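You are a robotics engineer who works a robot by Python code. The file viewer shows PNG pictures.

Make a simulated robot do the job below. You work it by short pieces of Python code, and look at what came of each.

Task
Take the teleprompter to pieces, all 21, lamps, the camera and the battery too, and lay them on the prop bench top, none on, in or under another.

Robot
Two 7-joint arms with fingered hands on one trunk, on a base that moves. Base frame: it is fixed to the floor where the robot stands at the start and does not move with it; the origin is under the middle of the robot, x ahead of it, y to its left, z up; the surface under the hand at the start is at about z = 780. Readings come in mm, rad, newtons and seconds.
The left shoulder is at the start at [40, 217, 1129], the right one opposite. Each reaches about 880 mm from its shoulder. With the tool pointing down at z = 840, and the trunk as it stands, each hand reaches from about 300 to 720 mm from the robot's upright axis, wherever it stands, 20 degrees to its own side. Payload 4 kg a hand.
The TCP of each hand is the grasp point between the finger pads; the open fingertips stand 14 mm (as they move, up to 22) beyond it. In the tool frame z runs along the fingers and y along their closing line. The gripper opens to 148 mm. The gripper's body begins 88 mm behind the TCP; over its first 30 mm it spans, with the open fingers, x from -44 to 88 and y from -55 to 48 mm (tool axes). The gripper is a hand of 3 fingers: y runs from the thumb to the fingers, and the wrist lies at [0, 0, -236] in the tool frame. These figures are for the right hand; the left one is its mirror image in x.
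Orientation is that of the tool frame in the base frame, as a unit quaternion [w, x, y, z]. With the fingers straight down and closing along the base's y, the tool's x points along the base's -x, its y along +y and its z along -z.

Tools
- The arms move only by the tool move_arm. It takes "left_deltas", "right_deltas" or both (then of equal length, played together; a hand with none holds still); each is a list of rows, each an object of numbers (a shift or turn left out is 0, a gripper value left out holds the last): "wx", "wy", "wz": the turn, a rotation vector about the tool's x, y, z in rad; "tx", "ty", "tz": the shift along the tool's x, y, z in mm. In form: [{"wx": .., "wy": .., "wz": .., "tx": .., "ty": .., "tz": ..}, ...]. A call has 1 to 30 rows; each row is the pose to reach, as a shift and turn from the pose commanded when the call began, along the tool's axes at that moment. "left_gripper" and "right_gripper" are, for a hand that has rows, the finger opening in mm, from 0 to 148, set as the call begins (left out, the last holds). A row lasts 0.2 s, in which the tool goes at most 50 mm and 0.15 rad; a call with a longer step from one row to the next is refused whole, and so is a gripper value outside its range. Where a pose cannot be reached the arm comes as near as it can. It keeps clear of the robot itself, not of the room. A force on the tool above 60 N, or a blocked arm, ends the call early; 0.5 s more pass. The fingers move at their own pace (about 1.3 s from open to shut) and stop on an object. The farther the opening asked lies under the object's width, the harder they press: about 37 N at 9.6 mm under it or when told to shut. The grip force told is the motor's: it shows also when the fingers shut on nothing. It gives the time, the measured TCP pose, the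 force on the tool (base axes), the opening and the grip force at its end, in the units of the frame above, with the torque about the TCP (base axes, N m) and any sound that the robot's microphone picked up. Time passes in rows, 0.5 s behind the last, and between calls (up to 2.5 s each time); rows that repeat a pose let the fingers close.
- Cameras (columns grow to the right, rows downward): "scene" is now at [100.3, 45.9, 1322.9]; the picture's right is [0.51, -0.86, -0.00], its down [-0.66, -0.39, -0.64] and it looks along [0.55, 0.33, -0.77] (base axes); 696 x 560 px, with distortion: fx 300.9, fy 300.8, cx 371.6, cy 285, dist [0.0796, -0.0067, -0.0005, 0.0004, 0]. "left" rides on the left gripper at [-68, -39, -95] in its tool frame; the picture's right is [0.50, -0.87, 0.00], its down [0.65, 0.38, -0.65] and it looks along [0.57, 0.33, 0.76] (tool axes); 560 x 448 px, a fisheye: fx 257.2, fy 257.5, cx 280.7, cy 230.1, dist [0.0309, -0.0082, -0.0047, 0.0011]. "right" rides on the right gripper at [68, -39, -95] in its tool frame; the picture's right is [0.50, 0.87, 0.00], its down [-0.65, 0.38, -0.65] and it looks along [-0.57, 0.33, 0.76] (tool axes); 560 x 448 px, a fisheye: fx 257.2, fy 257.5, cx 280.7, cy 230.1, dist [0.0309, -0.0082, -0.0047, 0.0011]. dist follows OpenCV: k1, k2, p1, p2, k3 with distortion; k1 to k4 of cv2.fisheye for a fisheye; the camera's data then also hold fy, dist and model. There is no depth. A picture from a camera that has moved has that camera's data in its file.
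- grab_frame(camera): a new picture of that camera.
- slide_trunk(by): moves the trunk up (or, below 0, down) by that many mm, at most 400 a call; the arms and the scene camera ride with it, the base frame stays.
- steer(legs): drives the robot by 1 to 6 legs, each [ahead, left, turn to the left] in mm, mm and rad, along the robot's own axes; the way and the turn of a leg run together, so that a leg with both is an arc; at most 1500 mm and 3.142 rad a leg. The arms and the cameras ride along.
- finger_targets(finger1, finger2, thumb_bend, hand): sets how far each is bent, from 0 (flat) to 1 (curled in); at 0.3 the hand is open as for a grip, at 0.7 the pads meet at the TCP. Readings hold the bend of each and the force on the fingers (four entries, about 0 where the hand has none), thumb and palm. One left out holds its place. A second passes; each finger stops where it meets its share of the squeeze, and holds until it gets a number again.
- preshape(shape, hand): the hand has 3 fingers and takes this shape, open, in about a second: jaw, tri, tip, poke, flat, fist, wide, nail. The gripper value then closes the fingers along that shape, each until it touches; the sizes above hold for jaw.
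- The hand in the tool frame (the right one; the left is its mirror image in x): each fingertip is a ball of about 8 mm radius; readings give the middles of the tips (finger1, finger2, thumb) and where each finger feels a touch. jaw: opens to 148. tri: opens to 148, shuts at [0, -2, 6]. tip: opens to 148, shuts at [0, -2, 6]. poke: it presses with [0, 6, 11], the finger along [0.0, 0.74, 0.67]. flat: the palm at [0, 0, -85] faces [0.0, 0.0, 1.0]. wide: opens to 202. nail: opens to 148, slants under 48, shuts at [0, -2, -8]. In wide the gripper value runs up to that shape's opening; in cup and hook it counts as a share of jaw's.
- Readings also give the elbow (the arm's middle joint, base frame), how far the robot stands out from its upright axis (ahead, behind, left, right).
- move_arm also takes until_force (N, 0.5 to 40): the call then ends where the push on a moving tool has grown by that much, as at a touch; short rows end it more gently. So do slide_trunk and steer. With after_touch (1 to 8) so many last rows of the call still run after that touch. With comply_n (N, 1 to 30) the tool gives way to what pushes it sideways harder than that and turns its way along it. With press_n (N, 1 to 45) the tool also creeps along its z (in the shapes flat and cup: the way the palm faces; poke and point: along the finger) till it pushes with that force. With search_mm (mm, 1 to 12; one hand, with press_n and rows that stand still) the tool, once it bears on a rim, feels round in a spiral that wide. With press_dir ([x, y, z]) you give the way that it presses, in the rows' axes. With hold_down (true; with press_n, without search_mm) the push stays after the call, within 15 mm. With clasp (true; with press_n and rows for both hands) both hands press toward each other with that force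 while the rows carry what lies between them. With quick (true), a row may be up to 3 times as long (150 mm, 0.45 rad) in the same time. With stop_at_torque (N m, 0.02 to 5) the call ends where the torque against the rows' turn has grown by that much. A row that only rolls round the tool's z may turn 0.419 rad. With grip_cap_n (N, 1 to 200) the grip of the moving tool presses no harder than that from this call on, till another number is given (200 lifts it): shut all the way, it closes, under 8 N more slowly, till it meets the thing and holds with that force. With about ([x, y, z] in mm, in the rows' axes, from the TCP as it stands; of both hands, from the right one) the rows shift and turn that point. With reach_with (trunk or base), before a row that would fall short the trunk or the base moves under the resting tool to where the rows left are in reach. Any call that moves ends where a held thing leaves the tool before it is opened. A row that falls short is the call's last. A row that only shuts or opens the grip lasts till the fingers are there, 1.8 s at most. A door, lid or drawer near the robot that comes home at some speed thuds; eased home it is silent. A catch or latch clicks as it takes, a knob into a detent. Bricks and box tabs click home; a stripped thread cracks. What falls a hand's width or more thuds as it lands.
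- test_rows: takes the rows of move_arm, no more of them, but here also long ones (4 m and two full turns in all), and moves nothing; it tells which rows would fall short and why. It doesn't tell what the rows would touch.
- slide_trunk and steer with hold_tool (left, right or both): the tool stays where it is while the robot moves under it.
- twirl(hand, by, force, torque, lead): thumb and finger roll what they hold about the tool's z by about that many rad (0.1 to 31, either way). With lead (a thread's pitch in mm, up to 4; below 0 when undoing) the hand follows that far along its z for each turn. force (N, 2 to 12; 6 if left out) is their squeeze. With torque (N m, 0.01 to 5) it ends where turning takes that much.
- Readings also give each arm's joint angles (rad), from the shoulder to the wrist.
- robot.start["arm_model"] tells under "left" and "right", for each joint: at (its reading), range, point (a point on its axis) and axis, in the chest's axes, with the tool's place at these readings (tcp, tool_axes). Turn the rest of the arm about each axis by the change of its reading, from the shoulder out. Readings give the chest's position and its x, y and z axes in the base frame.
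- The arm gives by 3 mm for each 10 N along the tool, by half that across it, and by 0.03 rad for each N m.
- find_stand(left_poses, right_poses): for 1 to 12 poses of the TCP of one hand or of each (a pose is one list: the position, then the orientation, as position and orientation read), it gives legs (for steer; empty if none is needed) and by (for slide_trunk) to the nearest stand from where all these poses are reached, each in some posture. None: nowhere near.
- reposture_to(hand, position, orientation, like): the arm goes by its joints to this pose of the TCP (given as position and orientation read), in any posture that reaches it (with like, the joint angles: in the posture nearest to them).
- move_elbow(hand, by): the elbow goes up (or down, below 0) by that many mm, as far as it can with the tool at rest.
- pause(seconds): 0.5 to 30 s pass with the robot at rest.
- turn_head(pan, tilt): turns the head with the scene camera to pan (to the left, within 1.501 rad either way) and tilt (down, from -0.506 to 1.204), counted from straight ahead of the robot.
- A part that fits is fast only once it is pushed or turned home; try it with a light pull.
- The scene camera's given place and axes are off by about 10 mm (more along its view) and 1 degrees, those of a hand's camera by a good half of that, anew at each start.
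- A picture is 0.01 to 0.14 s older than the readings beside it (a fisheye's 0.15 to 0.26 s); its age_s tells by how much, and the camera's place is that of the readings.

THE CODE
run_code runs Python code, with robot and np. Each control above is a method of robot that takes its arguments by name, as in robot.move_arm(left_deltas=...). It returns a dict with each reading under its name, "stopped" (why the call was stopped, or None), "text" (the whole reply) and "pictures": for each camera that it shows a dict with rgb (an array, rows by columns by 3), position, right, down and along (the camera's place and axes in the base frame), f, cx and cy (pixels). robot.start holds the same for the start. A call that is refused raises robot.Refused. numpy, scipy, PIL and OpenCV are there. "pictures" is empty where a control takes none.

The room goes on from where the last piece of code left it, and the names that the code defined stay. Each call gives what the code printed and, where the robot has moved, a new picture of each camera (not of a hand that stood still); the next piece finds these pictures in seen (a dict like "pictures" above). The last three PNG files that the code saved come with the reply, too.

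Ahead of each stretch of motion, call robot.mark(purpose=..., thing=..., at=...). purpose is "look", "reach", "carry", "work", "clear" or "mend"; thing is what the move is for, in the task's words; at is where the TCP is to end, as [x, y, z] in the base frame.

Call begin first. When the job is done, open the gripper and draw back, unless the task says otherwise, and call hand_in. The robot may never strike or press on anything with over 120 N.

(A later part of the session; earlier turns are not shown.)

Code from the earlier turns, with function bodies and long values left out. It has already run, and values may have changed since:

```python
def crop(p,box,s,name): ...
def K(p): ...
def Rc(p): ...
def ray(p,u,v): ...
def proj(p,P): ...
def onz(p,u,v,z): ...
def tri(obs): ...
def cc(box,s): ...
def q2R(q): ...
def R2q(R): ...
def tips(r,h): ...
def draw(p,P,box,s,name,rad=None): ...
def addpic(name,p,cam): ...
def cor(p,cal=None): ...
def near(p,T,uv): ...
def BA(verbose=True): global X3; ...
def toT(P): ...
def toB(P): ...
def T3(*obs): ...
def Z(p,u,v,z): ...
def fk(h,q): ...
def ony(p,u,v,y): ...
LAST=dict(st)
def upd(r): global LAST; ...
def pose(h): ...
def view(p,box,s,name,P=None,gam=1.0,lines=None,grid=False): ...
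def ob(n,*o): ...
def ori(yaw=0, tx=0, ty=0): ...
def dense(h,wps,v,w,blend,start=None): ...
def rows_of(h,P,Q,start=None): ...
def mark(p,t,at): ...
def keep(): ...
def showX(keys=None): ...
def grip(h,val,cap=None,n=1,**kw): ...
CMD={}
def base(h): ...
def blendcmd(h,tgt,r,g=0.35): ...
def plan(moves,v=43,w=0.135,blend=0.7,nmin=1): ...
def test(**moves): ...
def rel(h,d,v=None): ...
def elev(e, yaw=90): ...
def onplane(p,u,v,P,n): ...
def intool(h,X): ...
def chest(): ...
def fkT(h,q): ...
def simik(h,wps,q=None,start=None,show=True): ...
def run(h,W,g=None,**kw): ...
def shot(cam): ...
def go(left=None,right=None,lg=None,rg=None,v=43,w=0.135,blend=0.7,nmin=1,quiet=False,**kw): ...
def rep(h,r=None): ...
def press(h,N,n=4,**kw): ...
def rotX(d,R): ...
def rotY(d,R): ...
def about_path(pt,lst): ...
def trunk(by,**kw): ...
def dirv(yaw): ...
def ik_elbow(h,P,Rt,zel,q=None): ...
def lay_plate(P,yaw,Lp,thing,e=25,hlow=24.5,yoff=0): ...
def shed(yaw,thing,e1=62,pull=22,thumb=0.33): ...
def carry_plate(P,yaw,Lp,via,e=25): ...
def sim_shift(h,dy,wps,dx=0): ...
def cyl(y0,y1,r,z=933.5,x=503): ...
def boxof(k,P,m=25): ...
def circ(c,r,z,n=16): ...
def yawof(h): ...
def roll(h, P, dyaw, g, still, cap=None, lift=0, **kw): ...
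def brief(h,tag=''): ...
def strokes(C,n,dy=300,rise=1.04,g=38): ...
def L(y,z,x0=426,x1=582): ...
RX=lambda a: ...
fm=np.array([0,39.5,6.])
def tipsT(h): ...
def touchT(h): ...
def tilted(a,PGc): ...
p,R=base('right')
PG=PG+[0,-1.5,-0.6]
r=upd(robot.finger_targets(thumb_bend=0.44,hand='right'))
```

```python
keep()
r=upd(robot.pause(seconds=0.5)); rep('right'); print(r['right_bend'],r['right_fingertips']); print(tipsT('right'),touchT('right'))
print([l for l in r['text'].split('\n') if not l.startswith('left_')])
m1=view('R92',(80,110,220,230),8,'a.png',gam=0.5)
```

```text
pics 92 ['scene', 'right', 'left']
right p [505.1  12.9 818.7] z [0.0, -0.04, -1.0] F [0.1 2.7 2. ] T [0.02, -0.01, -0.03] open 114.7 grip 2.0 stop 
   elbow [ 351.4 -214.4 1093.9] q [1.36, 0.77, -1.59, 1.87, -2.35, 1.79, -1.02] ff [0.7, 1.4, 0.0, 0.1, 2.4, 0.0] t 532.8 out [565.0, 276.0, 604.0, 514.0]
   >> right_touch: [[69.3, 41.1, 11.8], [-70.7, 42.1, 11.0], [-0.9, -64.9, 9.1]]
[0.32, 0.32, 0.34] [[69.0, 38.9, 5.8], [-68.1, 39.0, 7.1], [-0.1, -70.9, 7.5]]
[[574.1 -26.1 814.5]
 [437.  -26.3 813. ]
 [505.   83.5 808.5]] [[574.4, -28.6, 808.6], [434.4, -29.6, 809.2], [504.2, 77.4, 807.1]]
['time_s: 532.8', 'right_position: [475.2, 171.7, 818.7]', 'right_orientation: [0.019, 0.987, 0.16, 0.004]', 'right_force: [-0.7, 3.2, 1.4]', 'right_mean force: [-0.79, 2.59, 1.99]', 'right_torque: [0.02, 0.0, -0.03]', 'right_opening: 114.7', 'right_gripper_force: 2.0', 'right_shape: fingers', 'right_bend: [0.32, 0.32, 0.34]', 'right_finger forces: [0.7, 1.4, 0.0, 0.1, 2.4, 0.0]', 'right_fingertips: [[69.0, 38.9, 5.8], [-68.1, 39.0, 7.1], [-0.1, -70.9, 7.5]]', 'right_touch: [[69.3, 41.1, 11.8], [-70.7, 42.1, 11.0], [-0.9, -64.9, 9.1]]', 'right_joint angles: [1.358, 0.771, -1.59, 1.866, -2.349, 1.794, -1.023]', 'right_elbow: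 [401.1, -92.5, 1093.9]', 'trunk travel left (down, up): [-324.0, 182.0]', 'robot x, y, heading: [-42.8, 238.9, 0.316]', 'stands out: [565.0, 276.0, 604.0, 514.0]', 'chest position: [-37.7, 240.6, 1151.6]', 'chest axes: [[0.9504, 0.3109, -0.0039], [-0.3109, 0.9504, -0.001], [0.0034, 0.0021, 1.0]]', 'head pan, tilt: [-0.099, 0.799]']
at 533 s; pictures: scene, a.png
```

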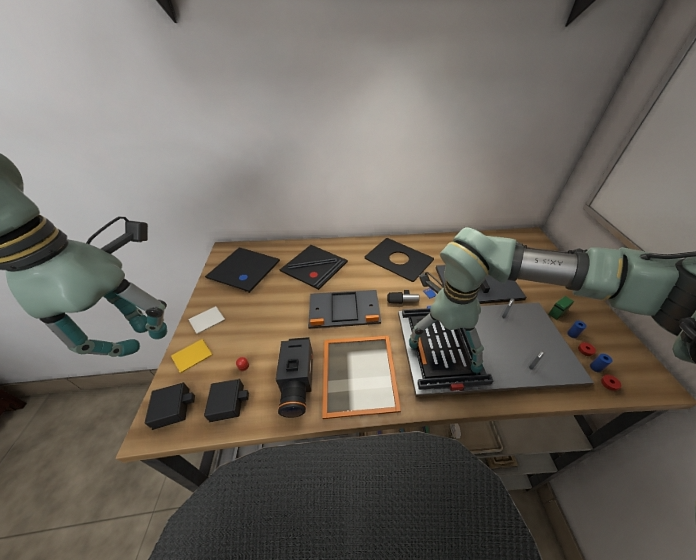

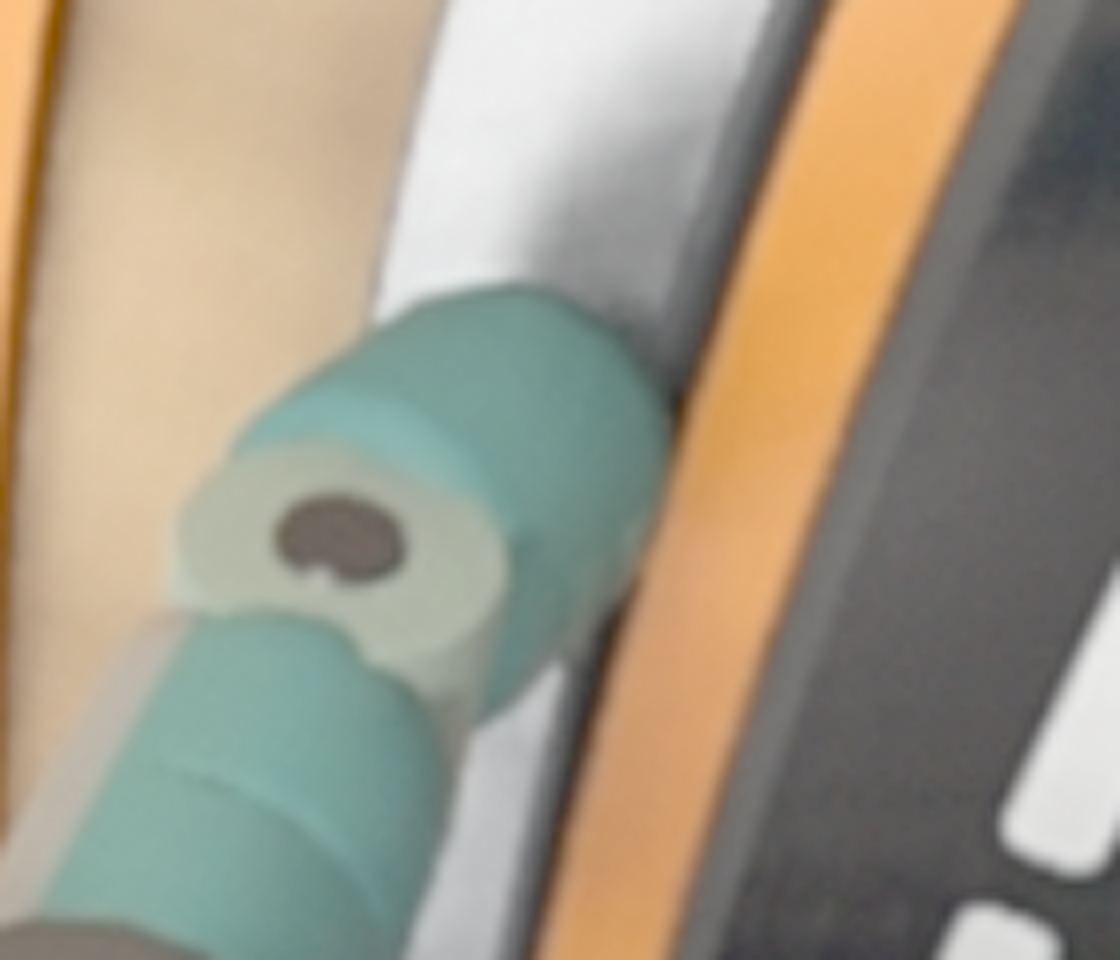

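```python
keep()
r=upd(robot.move_arm(right_deltas=[{}],grip_cap_n=26)); rep('right')
if r['right_finger forces'][4]<5:
    r=upd(robot.finger_targets(thumb_bend=0.44,hand='right')); rep('right')
print(r['right_bend'],r['right_fingertips']); print(tipsT('right'),touchT('right'))
```

```text
pics 93 ['scene', 'right', 'left']
right p [505.1  12.8 818.7] z [0.0, -0.04, -1.0] F [0.1 2.7 1.9] T [-0.01, 0.0, -0.01] open 114.7 grip 2.2 stop 
   elbow [ 351.4 -214.4 1093.9] q [1.36, 0.77, -1.59, 1.87, -2.35, 1.79, -1.02] ff [0.8, 1.5, 0.0, 0.0, 2.5, 0.0] t 533.1 out [565.0, 276.0, 604.0, 514.0]
   >> right_touch: [[70.8, 41.3, 11.9], [-69.8, 41.9, 10.7], [-0.4, -65.2, 9.1]]
right p [502.9  13.3 816.7] z [0.0, -0.04, -1.0] F [-0.1  3.9  1.6] T [-0.0, 0.05, -0.02] open 113.8 grip 3.0 stop 
   elbow [ 347.9 -209.2 1093. ] q [1.36, 0.77, -1.59, 1.87, -2.35, 1.79, -1.02] ff [0.6, 1.1, 0.1, 0.0, 4.3, 0.0] t 534.0 out [564.0, 276.0, 605.0, 513.0]
   >> right_touch: [[69.7, 39.2, 13.3], [-69.2, 41.9, 12.2], [-0.3, -63.8, 8.9]]
[0.32, 0.32, 0.35] [[69.0, 38.9, 5.8], [-68.1, 39.0, 7.1], [-0.1, -70.5, 6.3]]
[[571.9 -25.7 812.5]
 [434.8 -25.9 811. ]
 [502.8  83.5 807.7]] [[572.7, -26.3, 805.1], [433.8, -29.0, 806.0], [502.6, 76.7, 805.3]]
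at 534 s; pictures: scene
```

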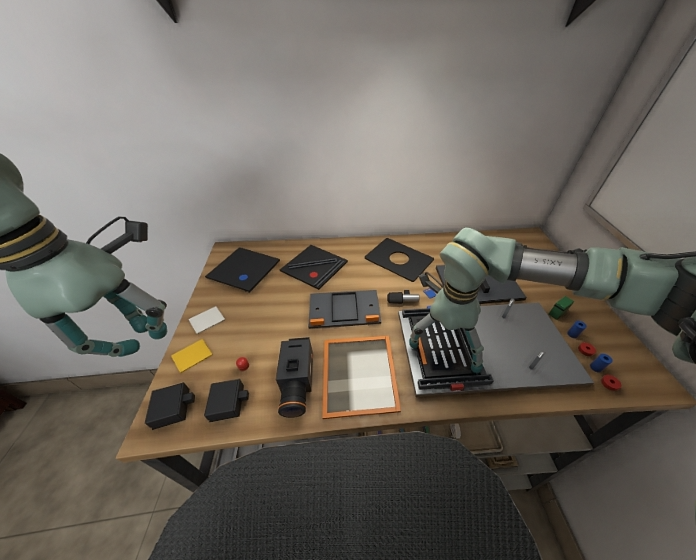

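```python
keep()
PG=PG+[0,0.5,-2.4]
r=go(right=[tilted(-2.1,PG)],nmin=3); print(tipsT('right'),touchT('right'))
if r['right_finger forces'][4]<7:
    r=upd(robot.finger_targets(thumb_bend=0.44,hand='right')); rep('right')
print(r['right_bend'],r['right_fingertips']); print(tipsT('right'),touchT('right'))
```

```text
pics 94 ['scene', 'right', 'left']
right p [503.   13.6 816.3] z [0.0, -0.04, -1.0] F [1.1 4.7 5.2] T [-0.1, 0.19, -0.02] open 113.9 grip 4.3 stop 
   elbow [ 347.9 -209.2 1093. ] q [1.36, 0.77, -1.59, 1.86, -2.35, 1.79, -1.02] ff [1.4, 3.7, 0.0, 0.1, 4.2, 0.1] t 534.7 out [565.0, 276.0, 605.0, 513.0]
   >> right_touch: [[69.8, 38.8, 11.2], [-72.5, 40.1, 12.3], [0.6, -64.1, 8.3]]
[[572.  -25.5 812.1]
 [434.6 -26.7 812.6]
 [502.9  83.8 807.3]] [[572.8, -25.6, 806.7], [430.5, -26.9, 805.4], [503.6, 77.4, 805.5]]
right p [502.5  14.6 817.2] z [0.0, -0.04, -1.0] F [0.3 5.  5.8] T [-0.16, 0.1, -0.06] open 113.4 grip 6.5 stop 
   elbow [ 348.3 -208.6 1092.3] q [1.35, 0.77, -1.59, 1.86, -2.35, 1.79, -1.02] ff [2.7, 3.8, 0.1, 0.0, 5.8, 0.0] t 535.6 out [565.0, 276.0, 605.0, 513.0]
   >> right_touch: [[71.9, 40.2, 12.5], [-73.8, 39.9, 12.0], [0.1, -63.1, 9.0]]
[0.31, 0.32, 0.35] [[69.3, 40.0, 5.6], [-68.4, 40.1, 5.1], [-0.7, -69.6, 5.5]]
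[[571.8 -25.5 813.2]
 [434.1 -25.7 813.4]
 [501.8  84.  809.1]] [[574.4, -26.0, 806.3], [428.7, -25.7, 806.5], [502.6, 77.4, 805.9]]
at 536 s; pictures: scene
```

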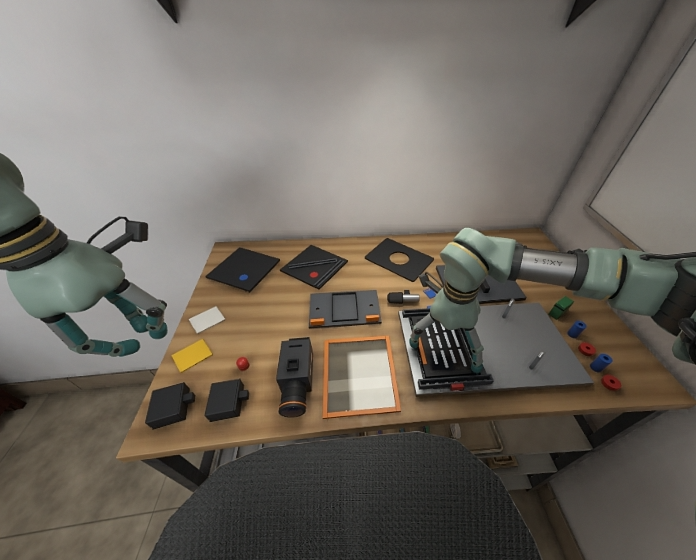

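```python
keep()
def pivot(h,a,c,d=(0,0,0)):
    p,R=base(h); c=np.array(c,float); return (c+RX(a)@(p-c)+np.array(d,float),RX(a)@R)
cP=np.array([504,-25,802.5])
W=[pivot('right',a,cP,(0,0.15*a,-0.08*a)) for a in (2,4,6,8)]
r=go(right=W,nmin=8,blend=0.3); print(r['right_fingertips']); print(tipsT('right'),touchT('right'))
```

```text
pics 95 ['scene', 'right', 'left']
right p [504.   12.2 821.2] z [-0.0, 0.09, -1.0] F [-1.   0.5 11.6] T [-0.44, -0.03, -0.09] open 103.5 grip 6.5 stop 
   elbow [ 329.6 -230.9 1083.7] q [1.31, 0.84, -1.5, 1.86, -2.25, 1.7, -1.08] ff [6.2, 6.5, 0.1, 0.1, 0.0, 0.1] t 537.6 out [565.0, 276.0, 604.0, 535.0]
   >> right_touch: [[73.8, 40.9, 11.9], [-73.1, 42.1, 11.4], -]
[[69.6, 40.1, 5.4], [-69.2, 39.9, 4.7], [0.0, -56.1, 7.3]]
[[573.6 -27.2 812.1]
 [434.8 -27.1 813. ]
 [504.   68.8 819.1]] [[577.8, -27.4, 805.5], [430.9, -28.7, 806.1], None]
at 538 s; pictures: scene, right
```

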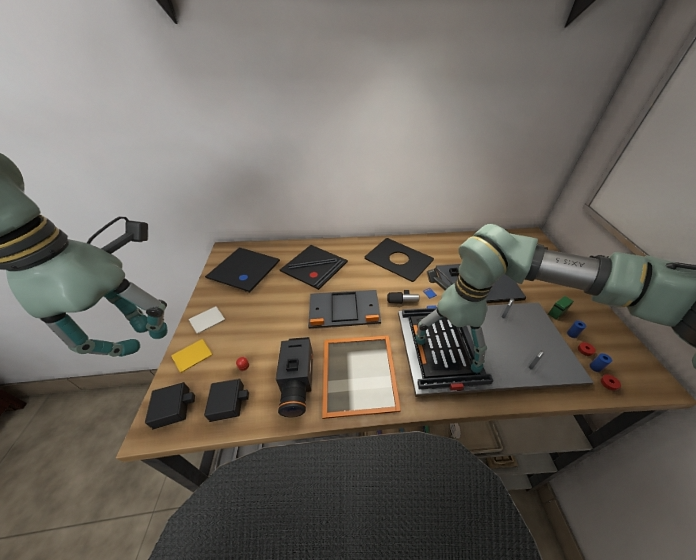

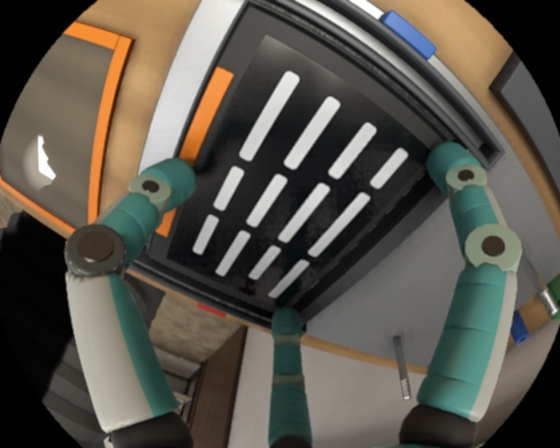

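```python
keep()
mark('mend','tablet',(504,18,816))
TH=np.array([0,-65.,6.])
def thumbpose(a,y,z):
    R=RX(a)@ori(180); return (np.array([504.3,y,z])-R@TH,R)
r=go(right=[rel('right',[0,3,6.5])],nmin=2,quiet=True)
r=upd(robot.finger_targets(thumb_bend=0.39,hand='right')); print(r['right_fingertips'],r['right_bend'])
r=go(right=[thumbpose(0,93,817),thumbpose(-4.5,93.5,806.2)],nmin=5,blend=0.4); print(tipsT('right'),touchT('right'))
r=go(right=[thumbpose(-4.5,80,806.2)+(1.5,)],until_force=10); print(r['right_fingertips']); print(tipsT('right'),touchT('right'),base('right')[0])
```

```text
pics 96 ['scene', 'right', 'left']
right p [503.5  15.1 824.3] z [0.0, 0.11, -0.99] F [-0.4 -0.1  0.7] T [0.0, 0.0, 0.0] open 102.0 grip 0.2 stop stopped in row 3 (right hand): the held thing left the tool; the commanded pose is now the measured one
   elbow [ 331.4 -230.5 1085. ] q [1.31, 0.84, -1.5, 1.86, -2.24, 1.69, -1.08] ff [0.3, 0.2, 0.0, 0.1, 0.0, 0.0] t 539.1 out [565.0, 276.0, 604.0, 537.0]
   >> stopped in row 3 (right hand): the held thing left the tool; the commanded pose is now the measured one
[[67.5, 38.6, 6.1], [-67.9, 40.5, 6.1], [-0.1, -64.0, 5.8]] [0.32, 0.32, 0.36]
right p [505.2  28.3 817.9] z [-0.0, -0.08, -1.0] F [-0.1  0.7  0.4] T [0.01, -0.0, 0.02] open 109.7 grip 0.1 stop 
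   elbow [ 364.8 -193.5 1094.7] q [1.38, 0.71, -1.62, 1.86, -2.37, 1.83, -0.99] ff [0.1, 0.0, 0.0, 0.0, 0.1, 0.0] t 541.7 out [566.0, 276.0, 604.0, 497.0]
[[572.6 -10.8 814.9]
 [437.2 -12.5 815.2]
 [505.1  91.6 806.9]] []
right p [504.3  23.  818.1] z [0.0, -0.07, -1.0] F [-0.8  8.4  2. ] T [0.23, 0.02, 0.02] open 105.5 grip 4.0 stop stopped in row 11 (right hand): the force on the tool changed by as much as was asked; the commanded pose now 
   elbow [ 360.8 -199.9 1100.2] q [1.38, 0.73, -1.62, 1.86, -2.36, 1.82, -1.0] ff [0.0, 0.1, 0.1, 0.0, 8.7, 0.0] t 544.6 out [565.0, 276.0, 605.0, 502.0]
   >> right_touch: [-, -, [0.0, -56.9, 9.2]]
[[67.5, 38.6, 6.1], [-67.9, 40.5, 6.1], [-0.2, -60.5, 7.2]]
[[572.1 -15.5 814.8]
 [436.7 -18.3 814.5]
 [503.8  82.9 806.8]] [None, None, [504.0, 79.1, 805.1]] [504.4  23.  817.4]
at 545 s; pictures: scene, right
```

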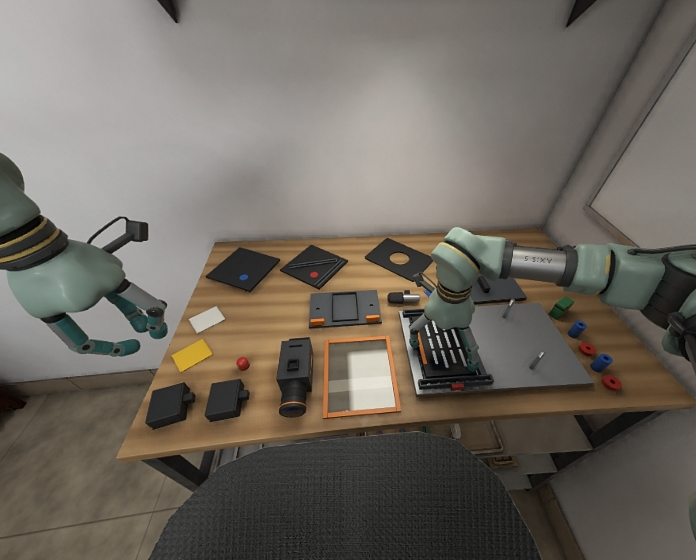

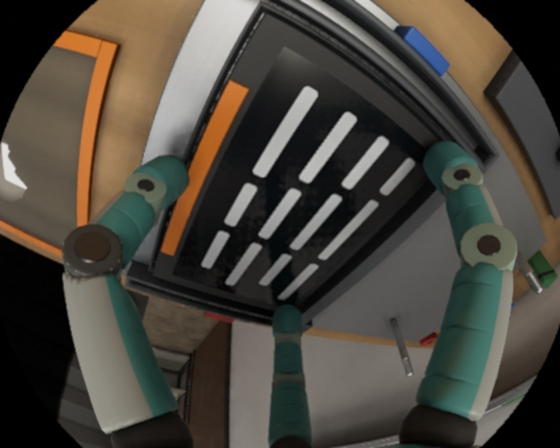

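```python
keep()
mark('work','tablet',(504,22,823))
def pushmove(h,dirT,N,steps,**kw):
    p,R=base(h); rows=[]
    for d in steps:
        t=R.T@np.array(d,float); rows.append(dict(tx=float(t[0]),ty=float(t[1]),tz=float(t[2])))
    r=upd(robot.move_arm(**{h+'_deltas':rows},press_n=N,press_dir=(R.T@np.array(dirT,float)).tolist(),**kw)); rep(h); CMD[h]=pose(h)
    print(r[h+'_fingertips']); print(tipsT(h),touchT(h)); return r
r=pushmove('right',(0,-1,0),13,[(0,0,0)]*2+[(0,0,z) for z in (1,2,3,4,5,5,5)],hold_down=True)
```

```text
pics 97 ['scene', 'right', 'left']
right p [505.4  14.6 825.6] z [0.01, -0.06, -1.0] F [-0.3  5.6  3.9] T [0.48, -0.01, 0.02] open 104.8 grip 6.5 stop 
   elbow [ 354.4 -208.1 1100.8] q [1.39, 0.75, -1.61, 1.87, -2.35, 1.82, -1.02] ff [0.0, 0.0, 0.0, 0.0, 12.1, 0.0] t 547.1 out [566.0, 276.0, 605.0, 509.0]
   >> right_still pressing with: 13
   >> right_touch: [-, -, [-1.4, -61.4, 14.0]]
[[67.5, 38.6, 6.1], [-67.9, 40.5, 6.1], [-0.1, -58.5, 5.4]]
[[573.2 -24.  822.4]
 [437.8 -26.5 821.7]
 [505.1  72.6 816.5]] [None, None, [503.9, 75.0, 807.7]]
at 547 s; pictures: scene, right
```

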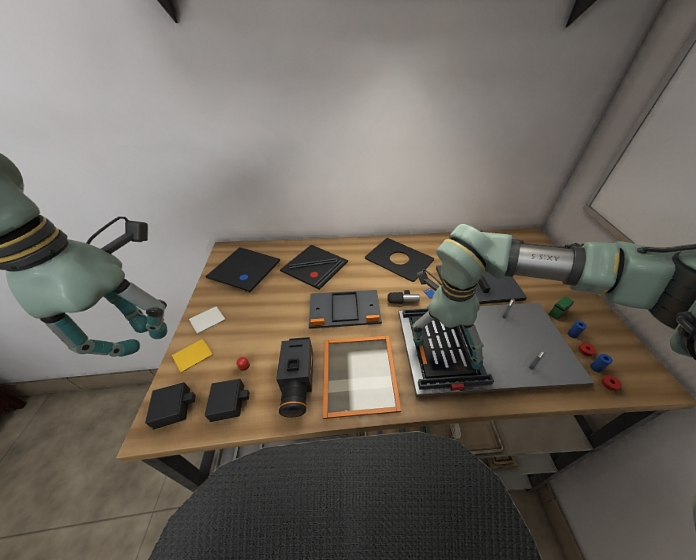

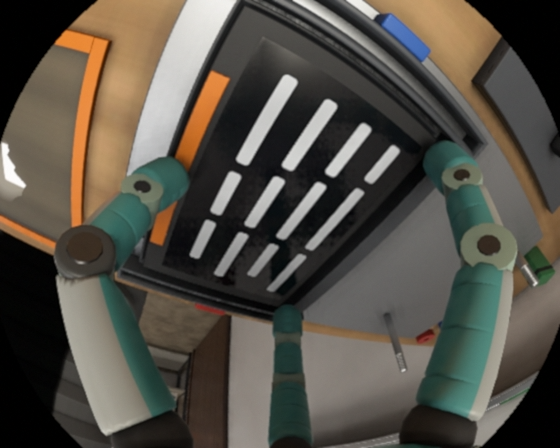

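```python
keep()
print([l for l in LAST['text'].split('\n') if not l.startswith('left_')]); print(toT(LAST['right_force']))
lines=[L(-24.5,803),L(78.7,803),L(-33.5,805),L(-46.5,805),L(102.5,792.5,396,611),L(-257,792.5,396,611)]
m1=view('S98',(390,290,600,400),5,'a.png',gam=0.6,lines=lines)
m2=view('R98',(100,0,480,330),3,'b.png',gam=0.5,lines=lines[:5])
```

```text
pics 98 ['scene', 'right', 'left']
['time_s: 547.1', 'right_position: [475.0, 173.4, 825.6]', 'right_orientation: [0.031, 0.986, 0.162, 0.008]', 'right_force: [-2.1, 5.1, 6.2]', 'right_mean force: [-2.09, 5.24, 3.86]', 'right_still pressing with: 13', 'right_torque: [0.46, 0.14, 0.02]', 'right_opening: 104.8', 'right_gripper_force: 6.5', 'right_shape: fingers', 'right_bend: [0.32, 0.32, 0.39]', 'right_finger forces: [0.0, 0.0, 0.0, 0.0, 12.1, 0.0]', 'right_fingertips: [[67.5, 38.6, 6.1], [-67.9, 40.5, 6.1], [-0.1, -58.5, 5.4]]', 'right_touch: [-, -, [-1.4, -61.4, 14.0]]', 'right_joint angles: [1.391, 0.754, -1.614, 1.866, -2.351, 1.815, -1.021]', 'right_elbow: [402.0, -85.6, 1100.8]', "right joints allow a turn about the tool's z of: [4.363, -2.269]", 'trunk travel left (down, up): [-324.0, 182.0]', 'robot x, y, heading: [-42.8, 239.0, 0.316]', 'stands out: [566.0, 276.0, 605.0, 509.0]', 'chest position: [-39.3, 242.5, 1152.3]', 'chest axes: [[0.9503, 0.3112, -0.0035], [-0.3112, 0.9504, -0.002], [0.0027, 0.003, 1.0]]', 'head pan, tilt: [-0.099, 0.799]']
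[-0.4  5.5  6.2]
at 547 s; pictures: a.png, b.png
```

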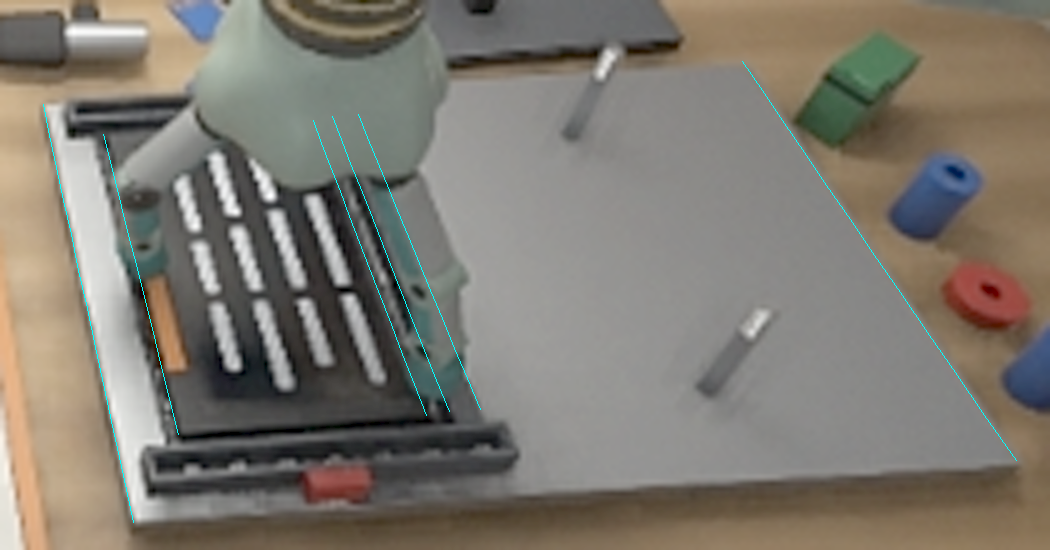

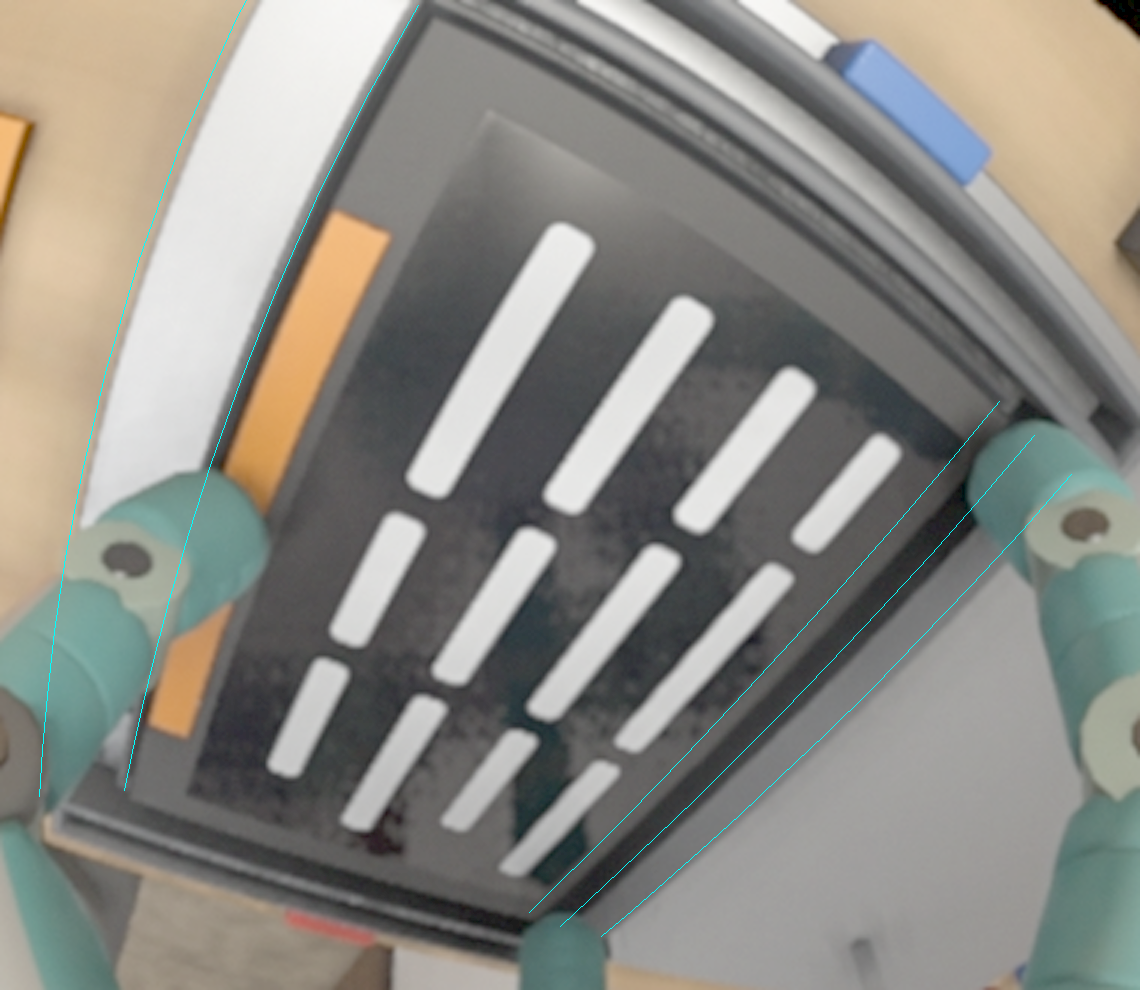

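```python
LF=np.array([0,13.,6.])   # middle of the left hand's two finger tips at opening 36
def lpose(lean,y,z,x=504.3):
    R=RX(-lean)@ori(0); return (np.array([x,y,z])-R@LF,R)
print(lpose(40,88,807),)
WL=[((470,380,990),RX(-25)@ori(0)),lpose(40,150,880),lpose(40,89,825),lpose(40,88,807)]
q,_,_,el=simik('left',WL); print(el[::6])
simik('left',[lpose(62,86,807),lpose(62,100,818)],q=q,start=WL[-1])
for lean in (40,62):
    p,R=lpose(lean,86,807); print(lean,'wrist',p+R@np.array([0,0,-236.]),'cam',p+R@np.array([-68,-39,-95.]))
WR=[tilted(22,(504.3,-40,825)),tilted(22,(504.3,-40,812))]
simik('right',WR)
r=test(left=WL+[lpose(62,86,807)])
```

```text
(array([504.3,  81.9, 820. ]), array([[-1. ,  0. ,  0. ],
       [ 0. ,  0.8, -0.6],
       [ 0. , -0.6, -0.8]]))
err 0.0 q [1.18, 0.19, -1.5, 1.54, -2.04, 1.03, -0.58] margin [1.15, 0.6, 0.96, 0.44, 0.83, 1.01, 1.81] elbow [ 413.   497.1 1016. ] minY 497 minZ 1016
[[ 259.   771.8 1196.9]
 [ 279.4  759.7 1191.2]
 [ 321.8  728.2 1172.8]
 [ 361.3  686.7 1144.1]
 [ 392.9  635.3 1108.8]
 [ 412.   577.6 1071.5]
 [ 417.1  518.4 1035.1]
 [ 413.   497.1 1016. ]]
err 0.0 q [0.93, 0.34, -1.29, 1.57, -1.74, 0.78, -0.94] margin [1.79, 0.6, 1.07, 0.94, 0.83, 1.84, 2.06] elbow [365.6 549.8 949. ] minY 497 minZ 949
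40 wrist [ 504.3  231.6 1000.7] cam [572.3 111.1 917.8]
62 wrist [504.3 293.6 932.1] cam [572.3 150.8 900.3]
err 0.0 q [1.18, 0.98, -1.35, 1.77, -1.94, 1.49, -1.29] margin [1.58, 1.15, 0.95, 0.66, 0.52, 1.05, 1.71] elbow [ 284.3 -264.5 1074.2] minY -264 minZ 1074
17 rows: ['every row is in reach']
at 547 s; pictures: scene
```

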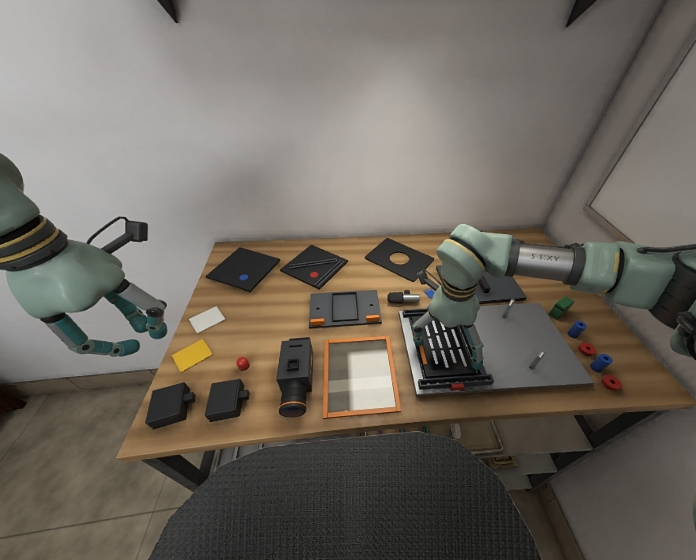

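```python
mark('mend','tablet',tilted(22,(504.3,-40,812))[0])
p,R=base('right'); fmid=p+R@fm
r=go(right=[(p+[0,0,6],R),tilted(12,fmid+[0,-3,8])],blend=0.5); CMD['right']=pose('right')
r=upd(robot.finger_targets(thumb_bend=0.7,hand='right')); print(r['right_fingertips']); print(tipsT('right'))
print('camera top',T3(('R60',322,196),('S60',291,358)))
```

```text
!! off target right [-0.6 -5.2 -4. ]
right p [505.1   4.  840.2] z [-0.0, 0.19, -0.98] F [-0.3 -0.  -0.3] T [-0.02, -0.03, 0.01] open 109.5 grip 0.0 stop 
   elbow [ 312.7 -245.5 1089.2] q [1.31, 0.9, -1.45, 1.85, -2.14, 1.65, -1.13] ff [0.0, 0.0, 0.1, 0.1, 0.0, 0.0] t 548.6 out [567.0, 276.0, 604.0, 554.0]
[[67.5, 38.6, 6.1], [-67.9, 40.5, 6.1], [-0.7, -10.8, 6.0]]
[[572.1 -33.  826.6]
 [436.7 -34.3 826.9]
 [504.1  15.8 836.2]]
camera top (array([453.2, 338.9, 843.7]), [0.6, 0.6])
at 550 s; pictures: scene, right
```

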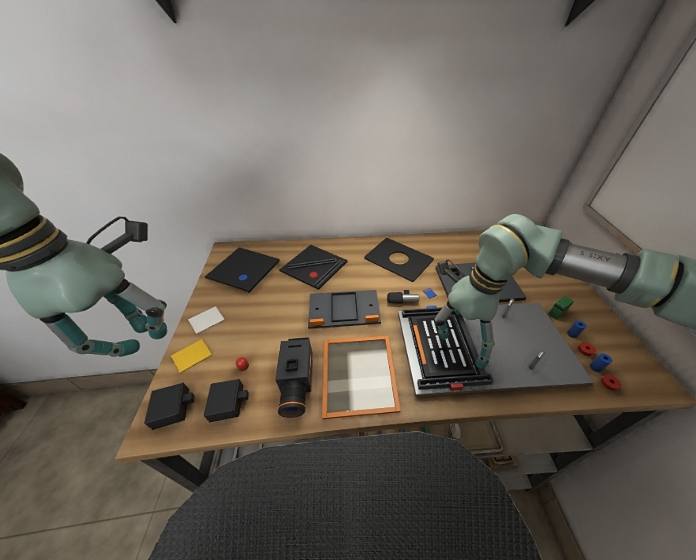

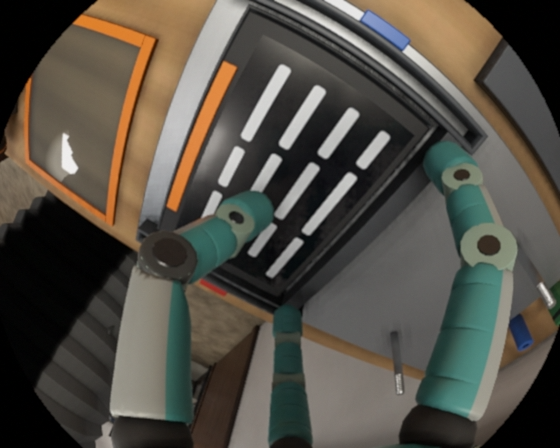

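```python
keep()
WL=[((470,380,990),RX(-25)@ori(0)),lpose(40,150,880),lpose(40,96,832)]
mark('mend','tablet',WL[-1][0])
r=go(left=WL,right=[tilted(22,(504.3,-40,821))],lg=36); print(tipsT('left'),tipsT('right'))
r=go(right=[tilted(22,(504.3,-40,800))+(2.5,)],until_force=24); print(tipsT('right'),touchT('right'),base('right')[0])
```

```text
pics 99 ['scene', 'right', 'left']
left p [504.4  89.8 842.2] z [0.0, -0.65, -0.76] F [-0.3  0.1  0.9] T [-0.01, 0.0, -0.02] open 34.7 grip 0.0 stop 
   elbow [ 416.   510.8 1033.4] q [1.22, 0.24, -1.48, 1.62, -2.04, 1.05, -0.54] ff [0.0, 0.1, 0.0, 0.0, 0.1, 0.0] t 553.8 out [567.0, 276.0, 331.0, 581.0]
right p [505.5  -4.6 841.2] z [-0.0, 0.38, -0.93] F [ 0.9 -0.2  0.1] T [0.0, 0.0, 0.02] open 67.8 grip 0.0 stop 
   elbow [ 283.3 -265.3 1079.9] q [1.2, 0.99, -1.34, 1.8, -1.94, 1.49, -1.27] ff [0.0, 0.0, 0.1, 0.0, 0.0, 0.0] t 553.8 out [567.0, 276.0, 331.0, 581.0]
[[527.3  95.8 829.1]
 [482.3  95.9 829.2]
 [504.9  66.  854. ]] [[572.8 -38.2 820.7]
 [437.4 -39.6 820.5]
 [505.6   5.2 838.5]]
right p [508.1  -5.6 838.5] z [0.01, 0.36, -0.93] F [0.5 1.2 2.5] T [-0.1, 0.08, -0.03] open 67.2 grip 1.5 stop stopped in row 9 (right hand): the force on the tool changed by as much as was asked; the commanded pose now l
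   elbow [ 285.9 -266.4 1080.6] q [1.2, 0.98, -1.35, 1.8, -1.96, 1.5, -1.25] ff [0.7, 2.1, 0.1, 0.1, 0.0, 0.0] t 556.1 out [568.0, 276.0, 331.0, 579.0]
   >> right_touch: [[71.1, 44.2, 13.8], [-72.5, 45.6, 12.1], -]
[[575.8 -39.4 819.9]
 [439.7 -39.1 818.9]
 [508.3   4.2 835.6]] [[579.1, -42.3, 810.1], [435.5, -43.2, 810.3], None] [504.6  -5.4 838.5]
at 556 s; pictures: scene, right, left
```

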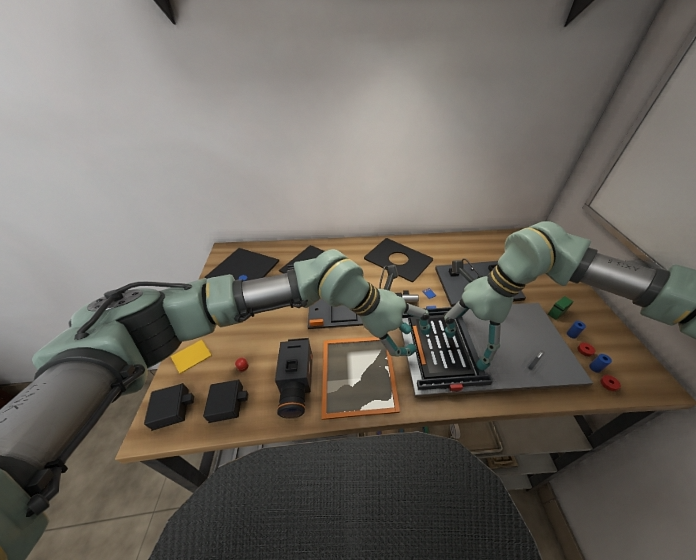

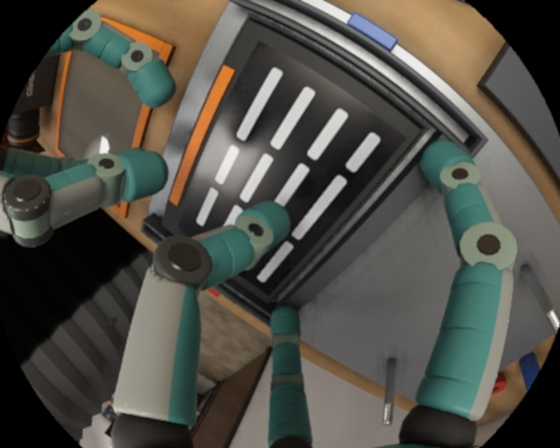

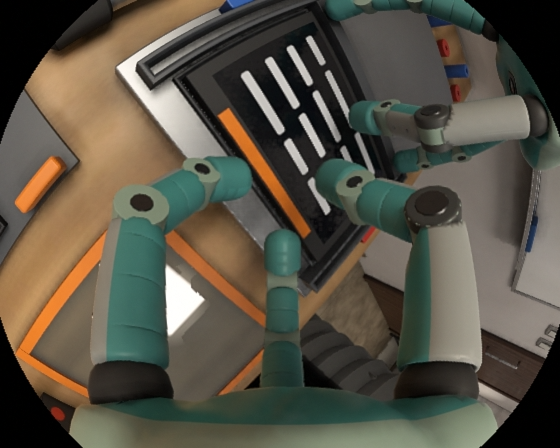

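```python
keep()
m1=view('L100',(120,30,260,170),8,'a.png',gam=0.4)
m2=view('L100',(230,180,370,310),8,'b.png',gam=0.4)
m3=view('L100',(110,0,420,310),3.5,'c.png',gam=0.45,lines=[L(78.7,803),L(82.5,798.5),L(82.5,792.5),L(102.5,792.5),L(-24.5,803),L(-33.5,805),L(-46.5,805)])
```

```text
pics 100 ['scene', 'right', 'left']
at 556 s; pictures: a.png, b.png, c.png
```

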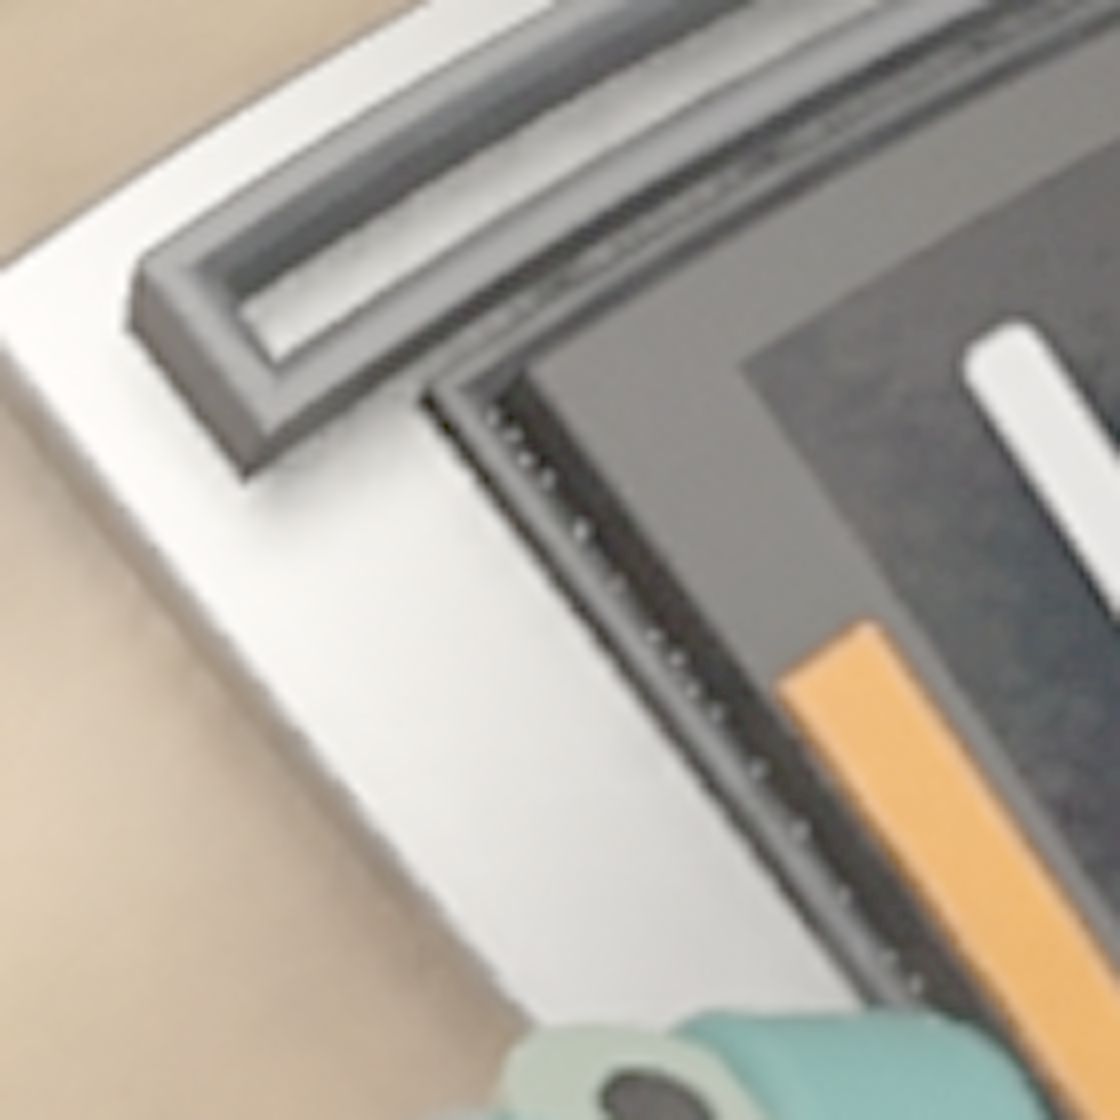

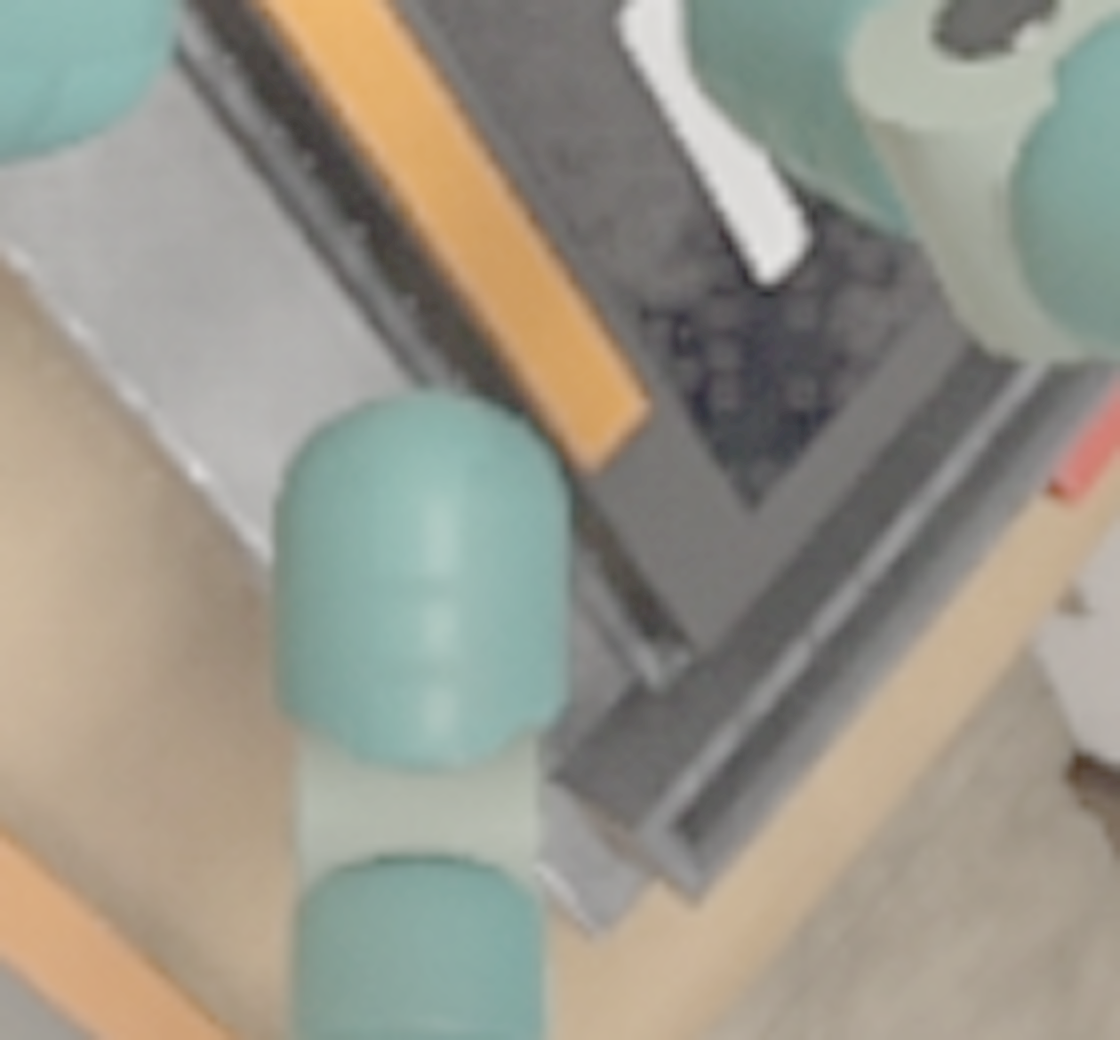

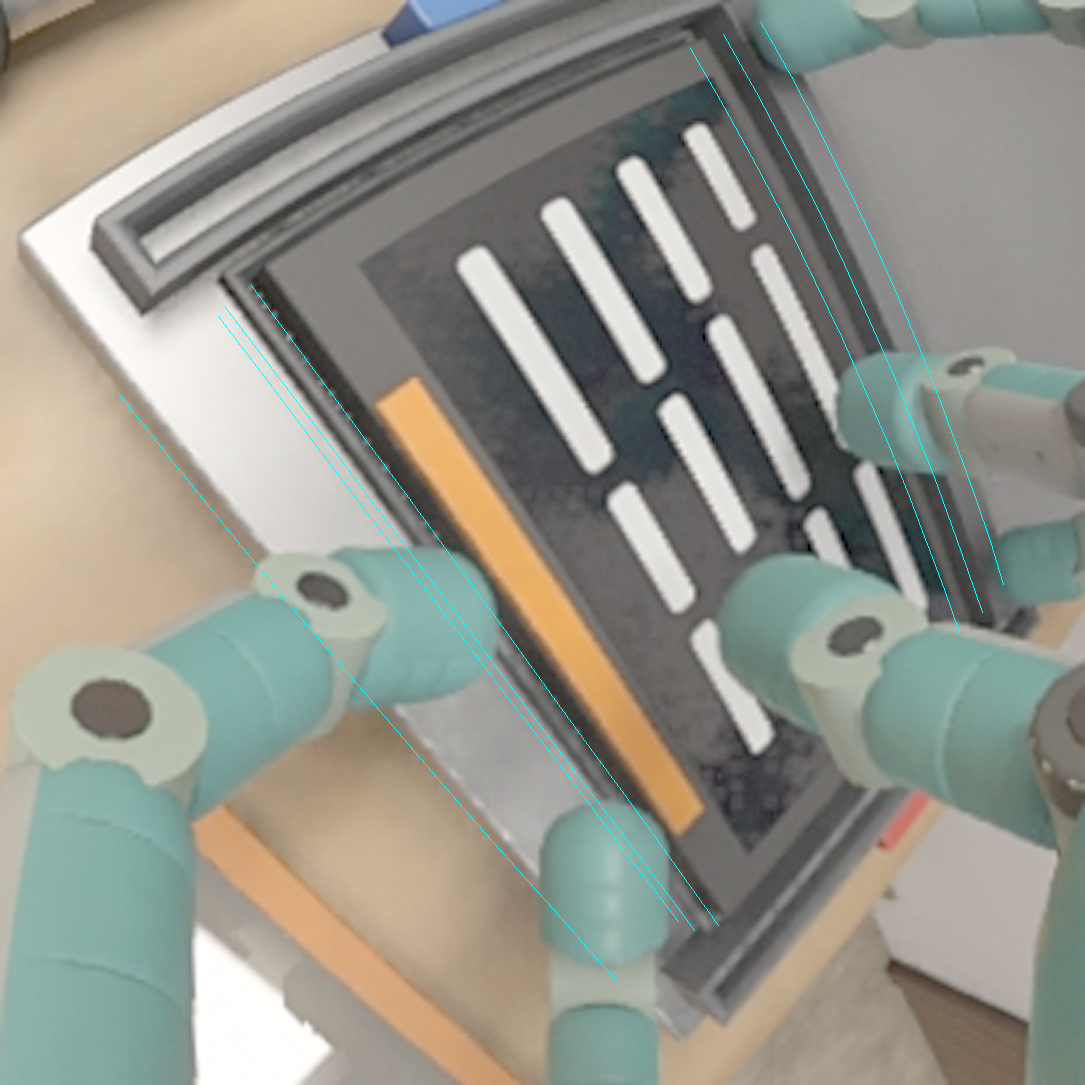

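```python
for z in (803,805): print(Z('L100',*m1(527,372),z),Z('L100',*m1(1000,1020),z),Z('L100',*m2(700,645),z))
print('rim out',Z('L100',*m1(432,385),799),Z('L100',*m1(880,990),799),Z('L100',*m2(650,680),799))
mark('work','tablet',lpose(40,86,807)[0])
r=go(right=[rel('right',[0,0,-7.5])],left=[lpose(40,86.5,817)],nmin=4); print(touchT('right'))
r=go(left=[lpose(40,86.5,802)+(1.5,)],until_force=3); print(tipsT('left'),touchT('left'),base('left')[0]+base('left')[1]@LF); rep('right')
```

```text
[583.1  75.3 803. ] [526.3  75.1 803. ] [426.6  75.3 803. ]
[582.9  76.  805. ] [526.9  75.9 805. ] [428.7  76.  805. ]
rim out [586.5  79.7 799. ] [532.8  79.8 799. ] [424.6  80.3 799. ]
  !! off target right [ 2.5 -0.9  6.4]
left p [504.5  79.7 827.9] z [0.0, -0.65, -0.76] F [-0.3 -0.4 -0.1] T [-0.02, 0.02, -0.03] open 34.7 grip 0.0 stop 
   elbow [ 415.7  498.2 1022.5] q [1.19, 0.2, -1.5, 1.57, -2.05, 1.03, -0.56] ff [0.0, 0.0, 0.0, 0.0, 0.1, 0.0] t 558.0 out [568.0, 276.0, 320.0, 578.0]
right p [507.   -6.3 837.4] z [0.0, 0.37, -0.93] F [-0.8 -1.1 17.5] T [-0.64, 0.03, -0.06] open 67.5 grip 8.5 stop 
   elbow [ 285.9 -266.4 1080.6] q [1.2, 0.98, -1.35, 1.79, -1.96, 1.5, -1.27] ff [8.3, 8.4, 0.1, 0.1, 0.1, 0.0] t 558.0 out [568.0, 276.0, 320.0, 578.0]
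   >> right_touch: [[71.8, 45.1, 12.2], [-71.4, 45.0, 12.2], -]
[[578.8, -44.0, 809.8], [435.6, -43.5, 809.4], None]
left p [505.3  79.1 822.9] z [0.0, -0.65, -0.76] F [-0.7  2.1  1.6] T [-0.01, 0.03, -0.04] open 35.2 grip 0.1 stop stopped in row 7 (left hand): the force on the tool changed by as much as was asked; the commanded pose now li
   elbow [ 416.1  499.4 1020.9] q [1.18, 0.2, -1.5, 1.56, -2.05, 1.02, -0.56] ff [0.3, 2.4, 0.0, 0.0, 0.0, 0.0] t 559.9 out [568.0, 276.0, 320.0, 579.0]
   >> left_touch: [-, [23.6, 8.8, 14.2], -]
[[527.   85.6 809.7]
 [483.1  85.3 810. ]
 [505.8  55.4 834.7]] [None, [481.8, 76.7, 806.3], None] [504.3  86.4 809.9]
right p [507.5  -6.  837.2] z [0.01, 0.36, -0.93] F [-0.7  0.8  2.4] T [-0.13, -0.0, -0.03] open 66.6 grip 0.7 stop stopped in row 7 (left hand): the force on the tool changed by as much as was asked; the commanded pose now li
   elbow [ 285.9 -266.4 1080.6] q [1.2, 0.98, -1.35, 1.8, -1.96, 1.5, -1.26] ff [1.0, 1.3, 0.0, 0.0, 0.1, 0.0] t 559.9 out [568.0, 276.0, 320.0, 579.0]
   >> right_touch: [[69.7, 44.6, 14.3], [-70.9, 46.7, 11.4], -]
at 560 s; pictures: scene, left
```

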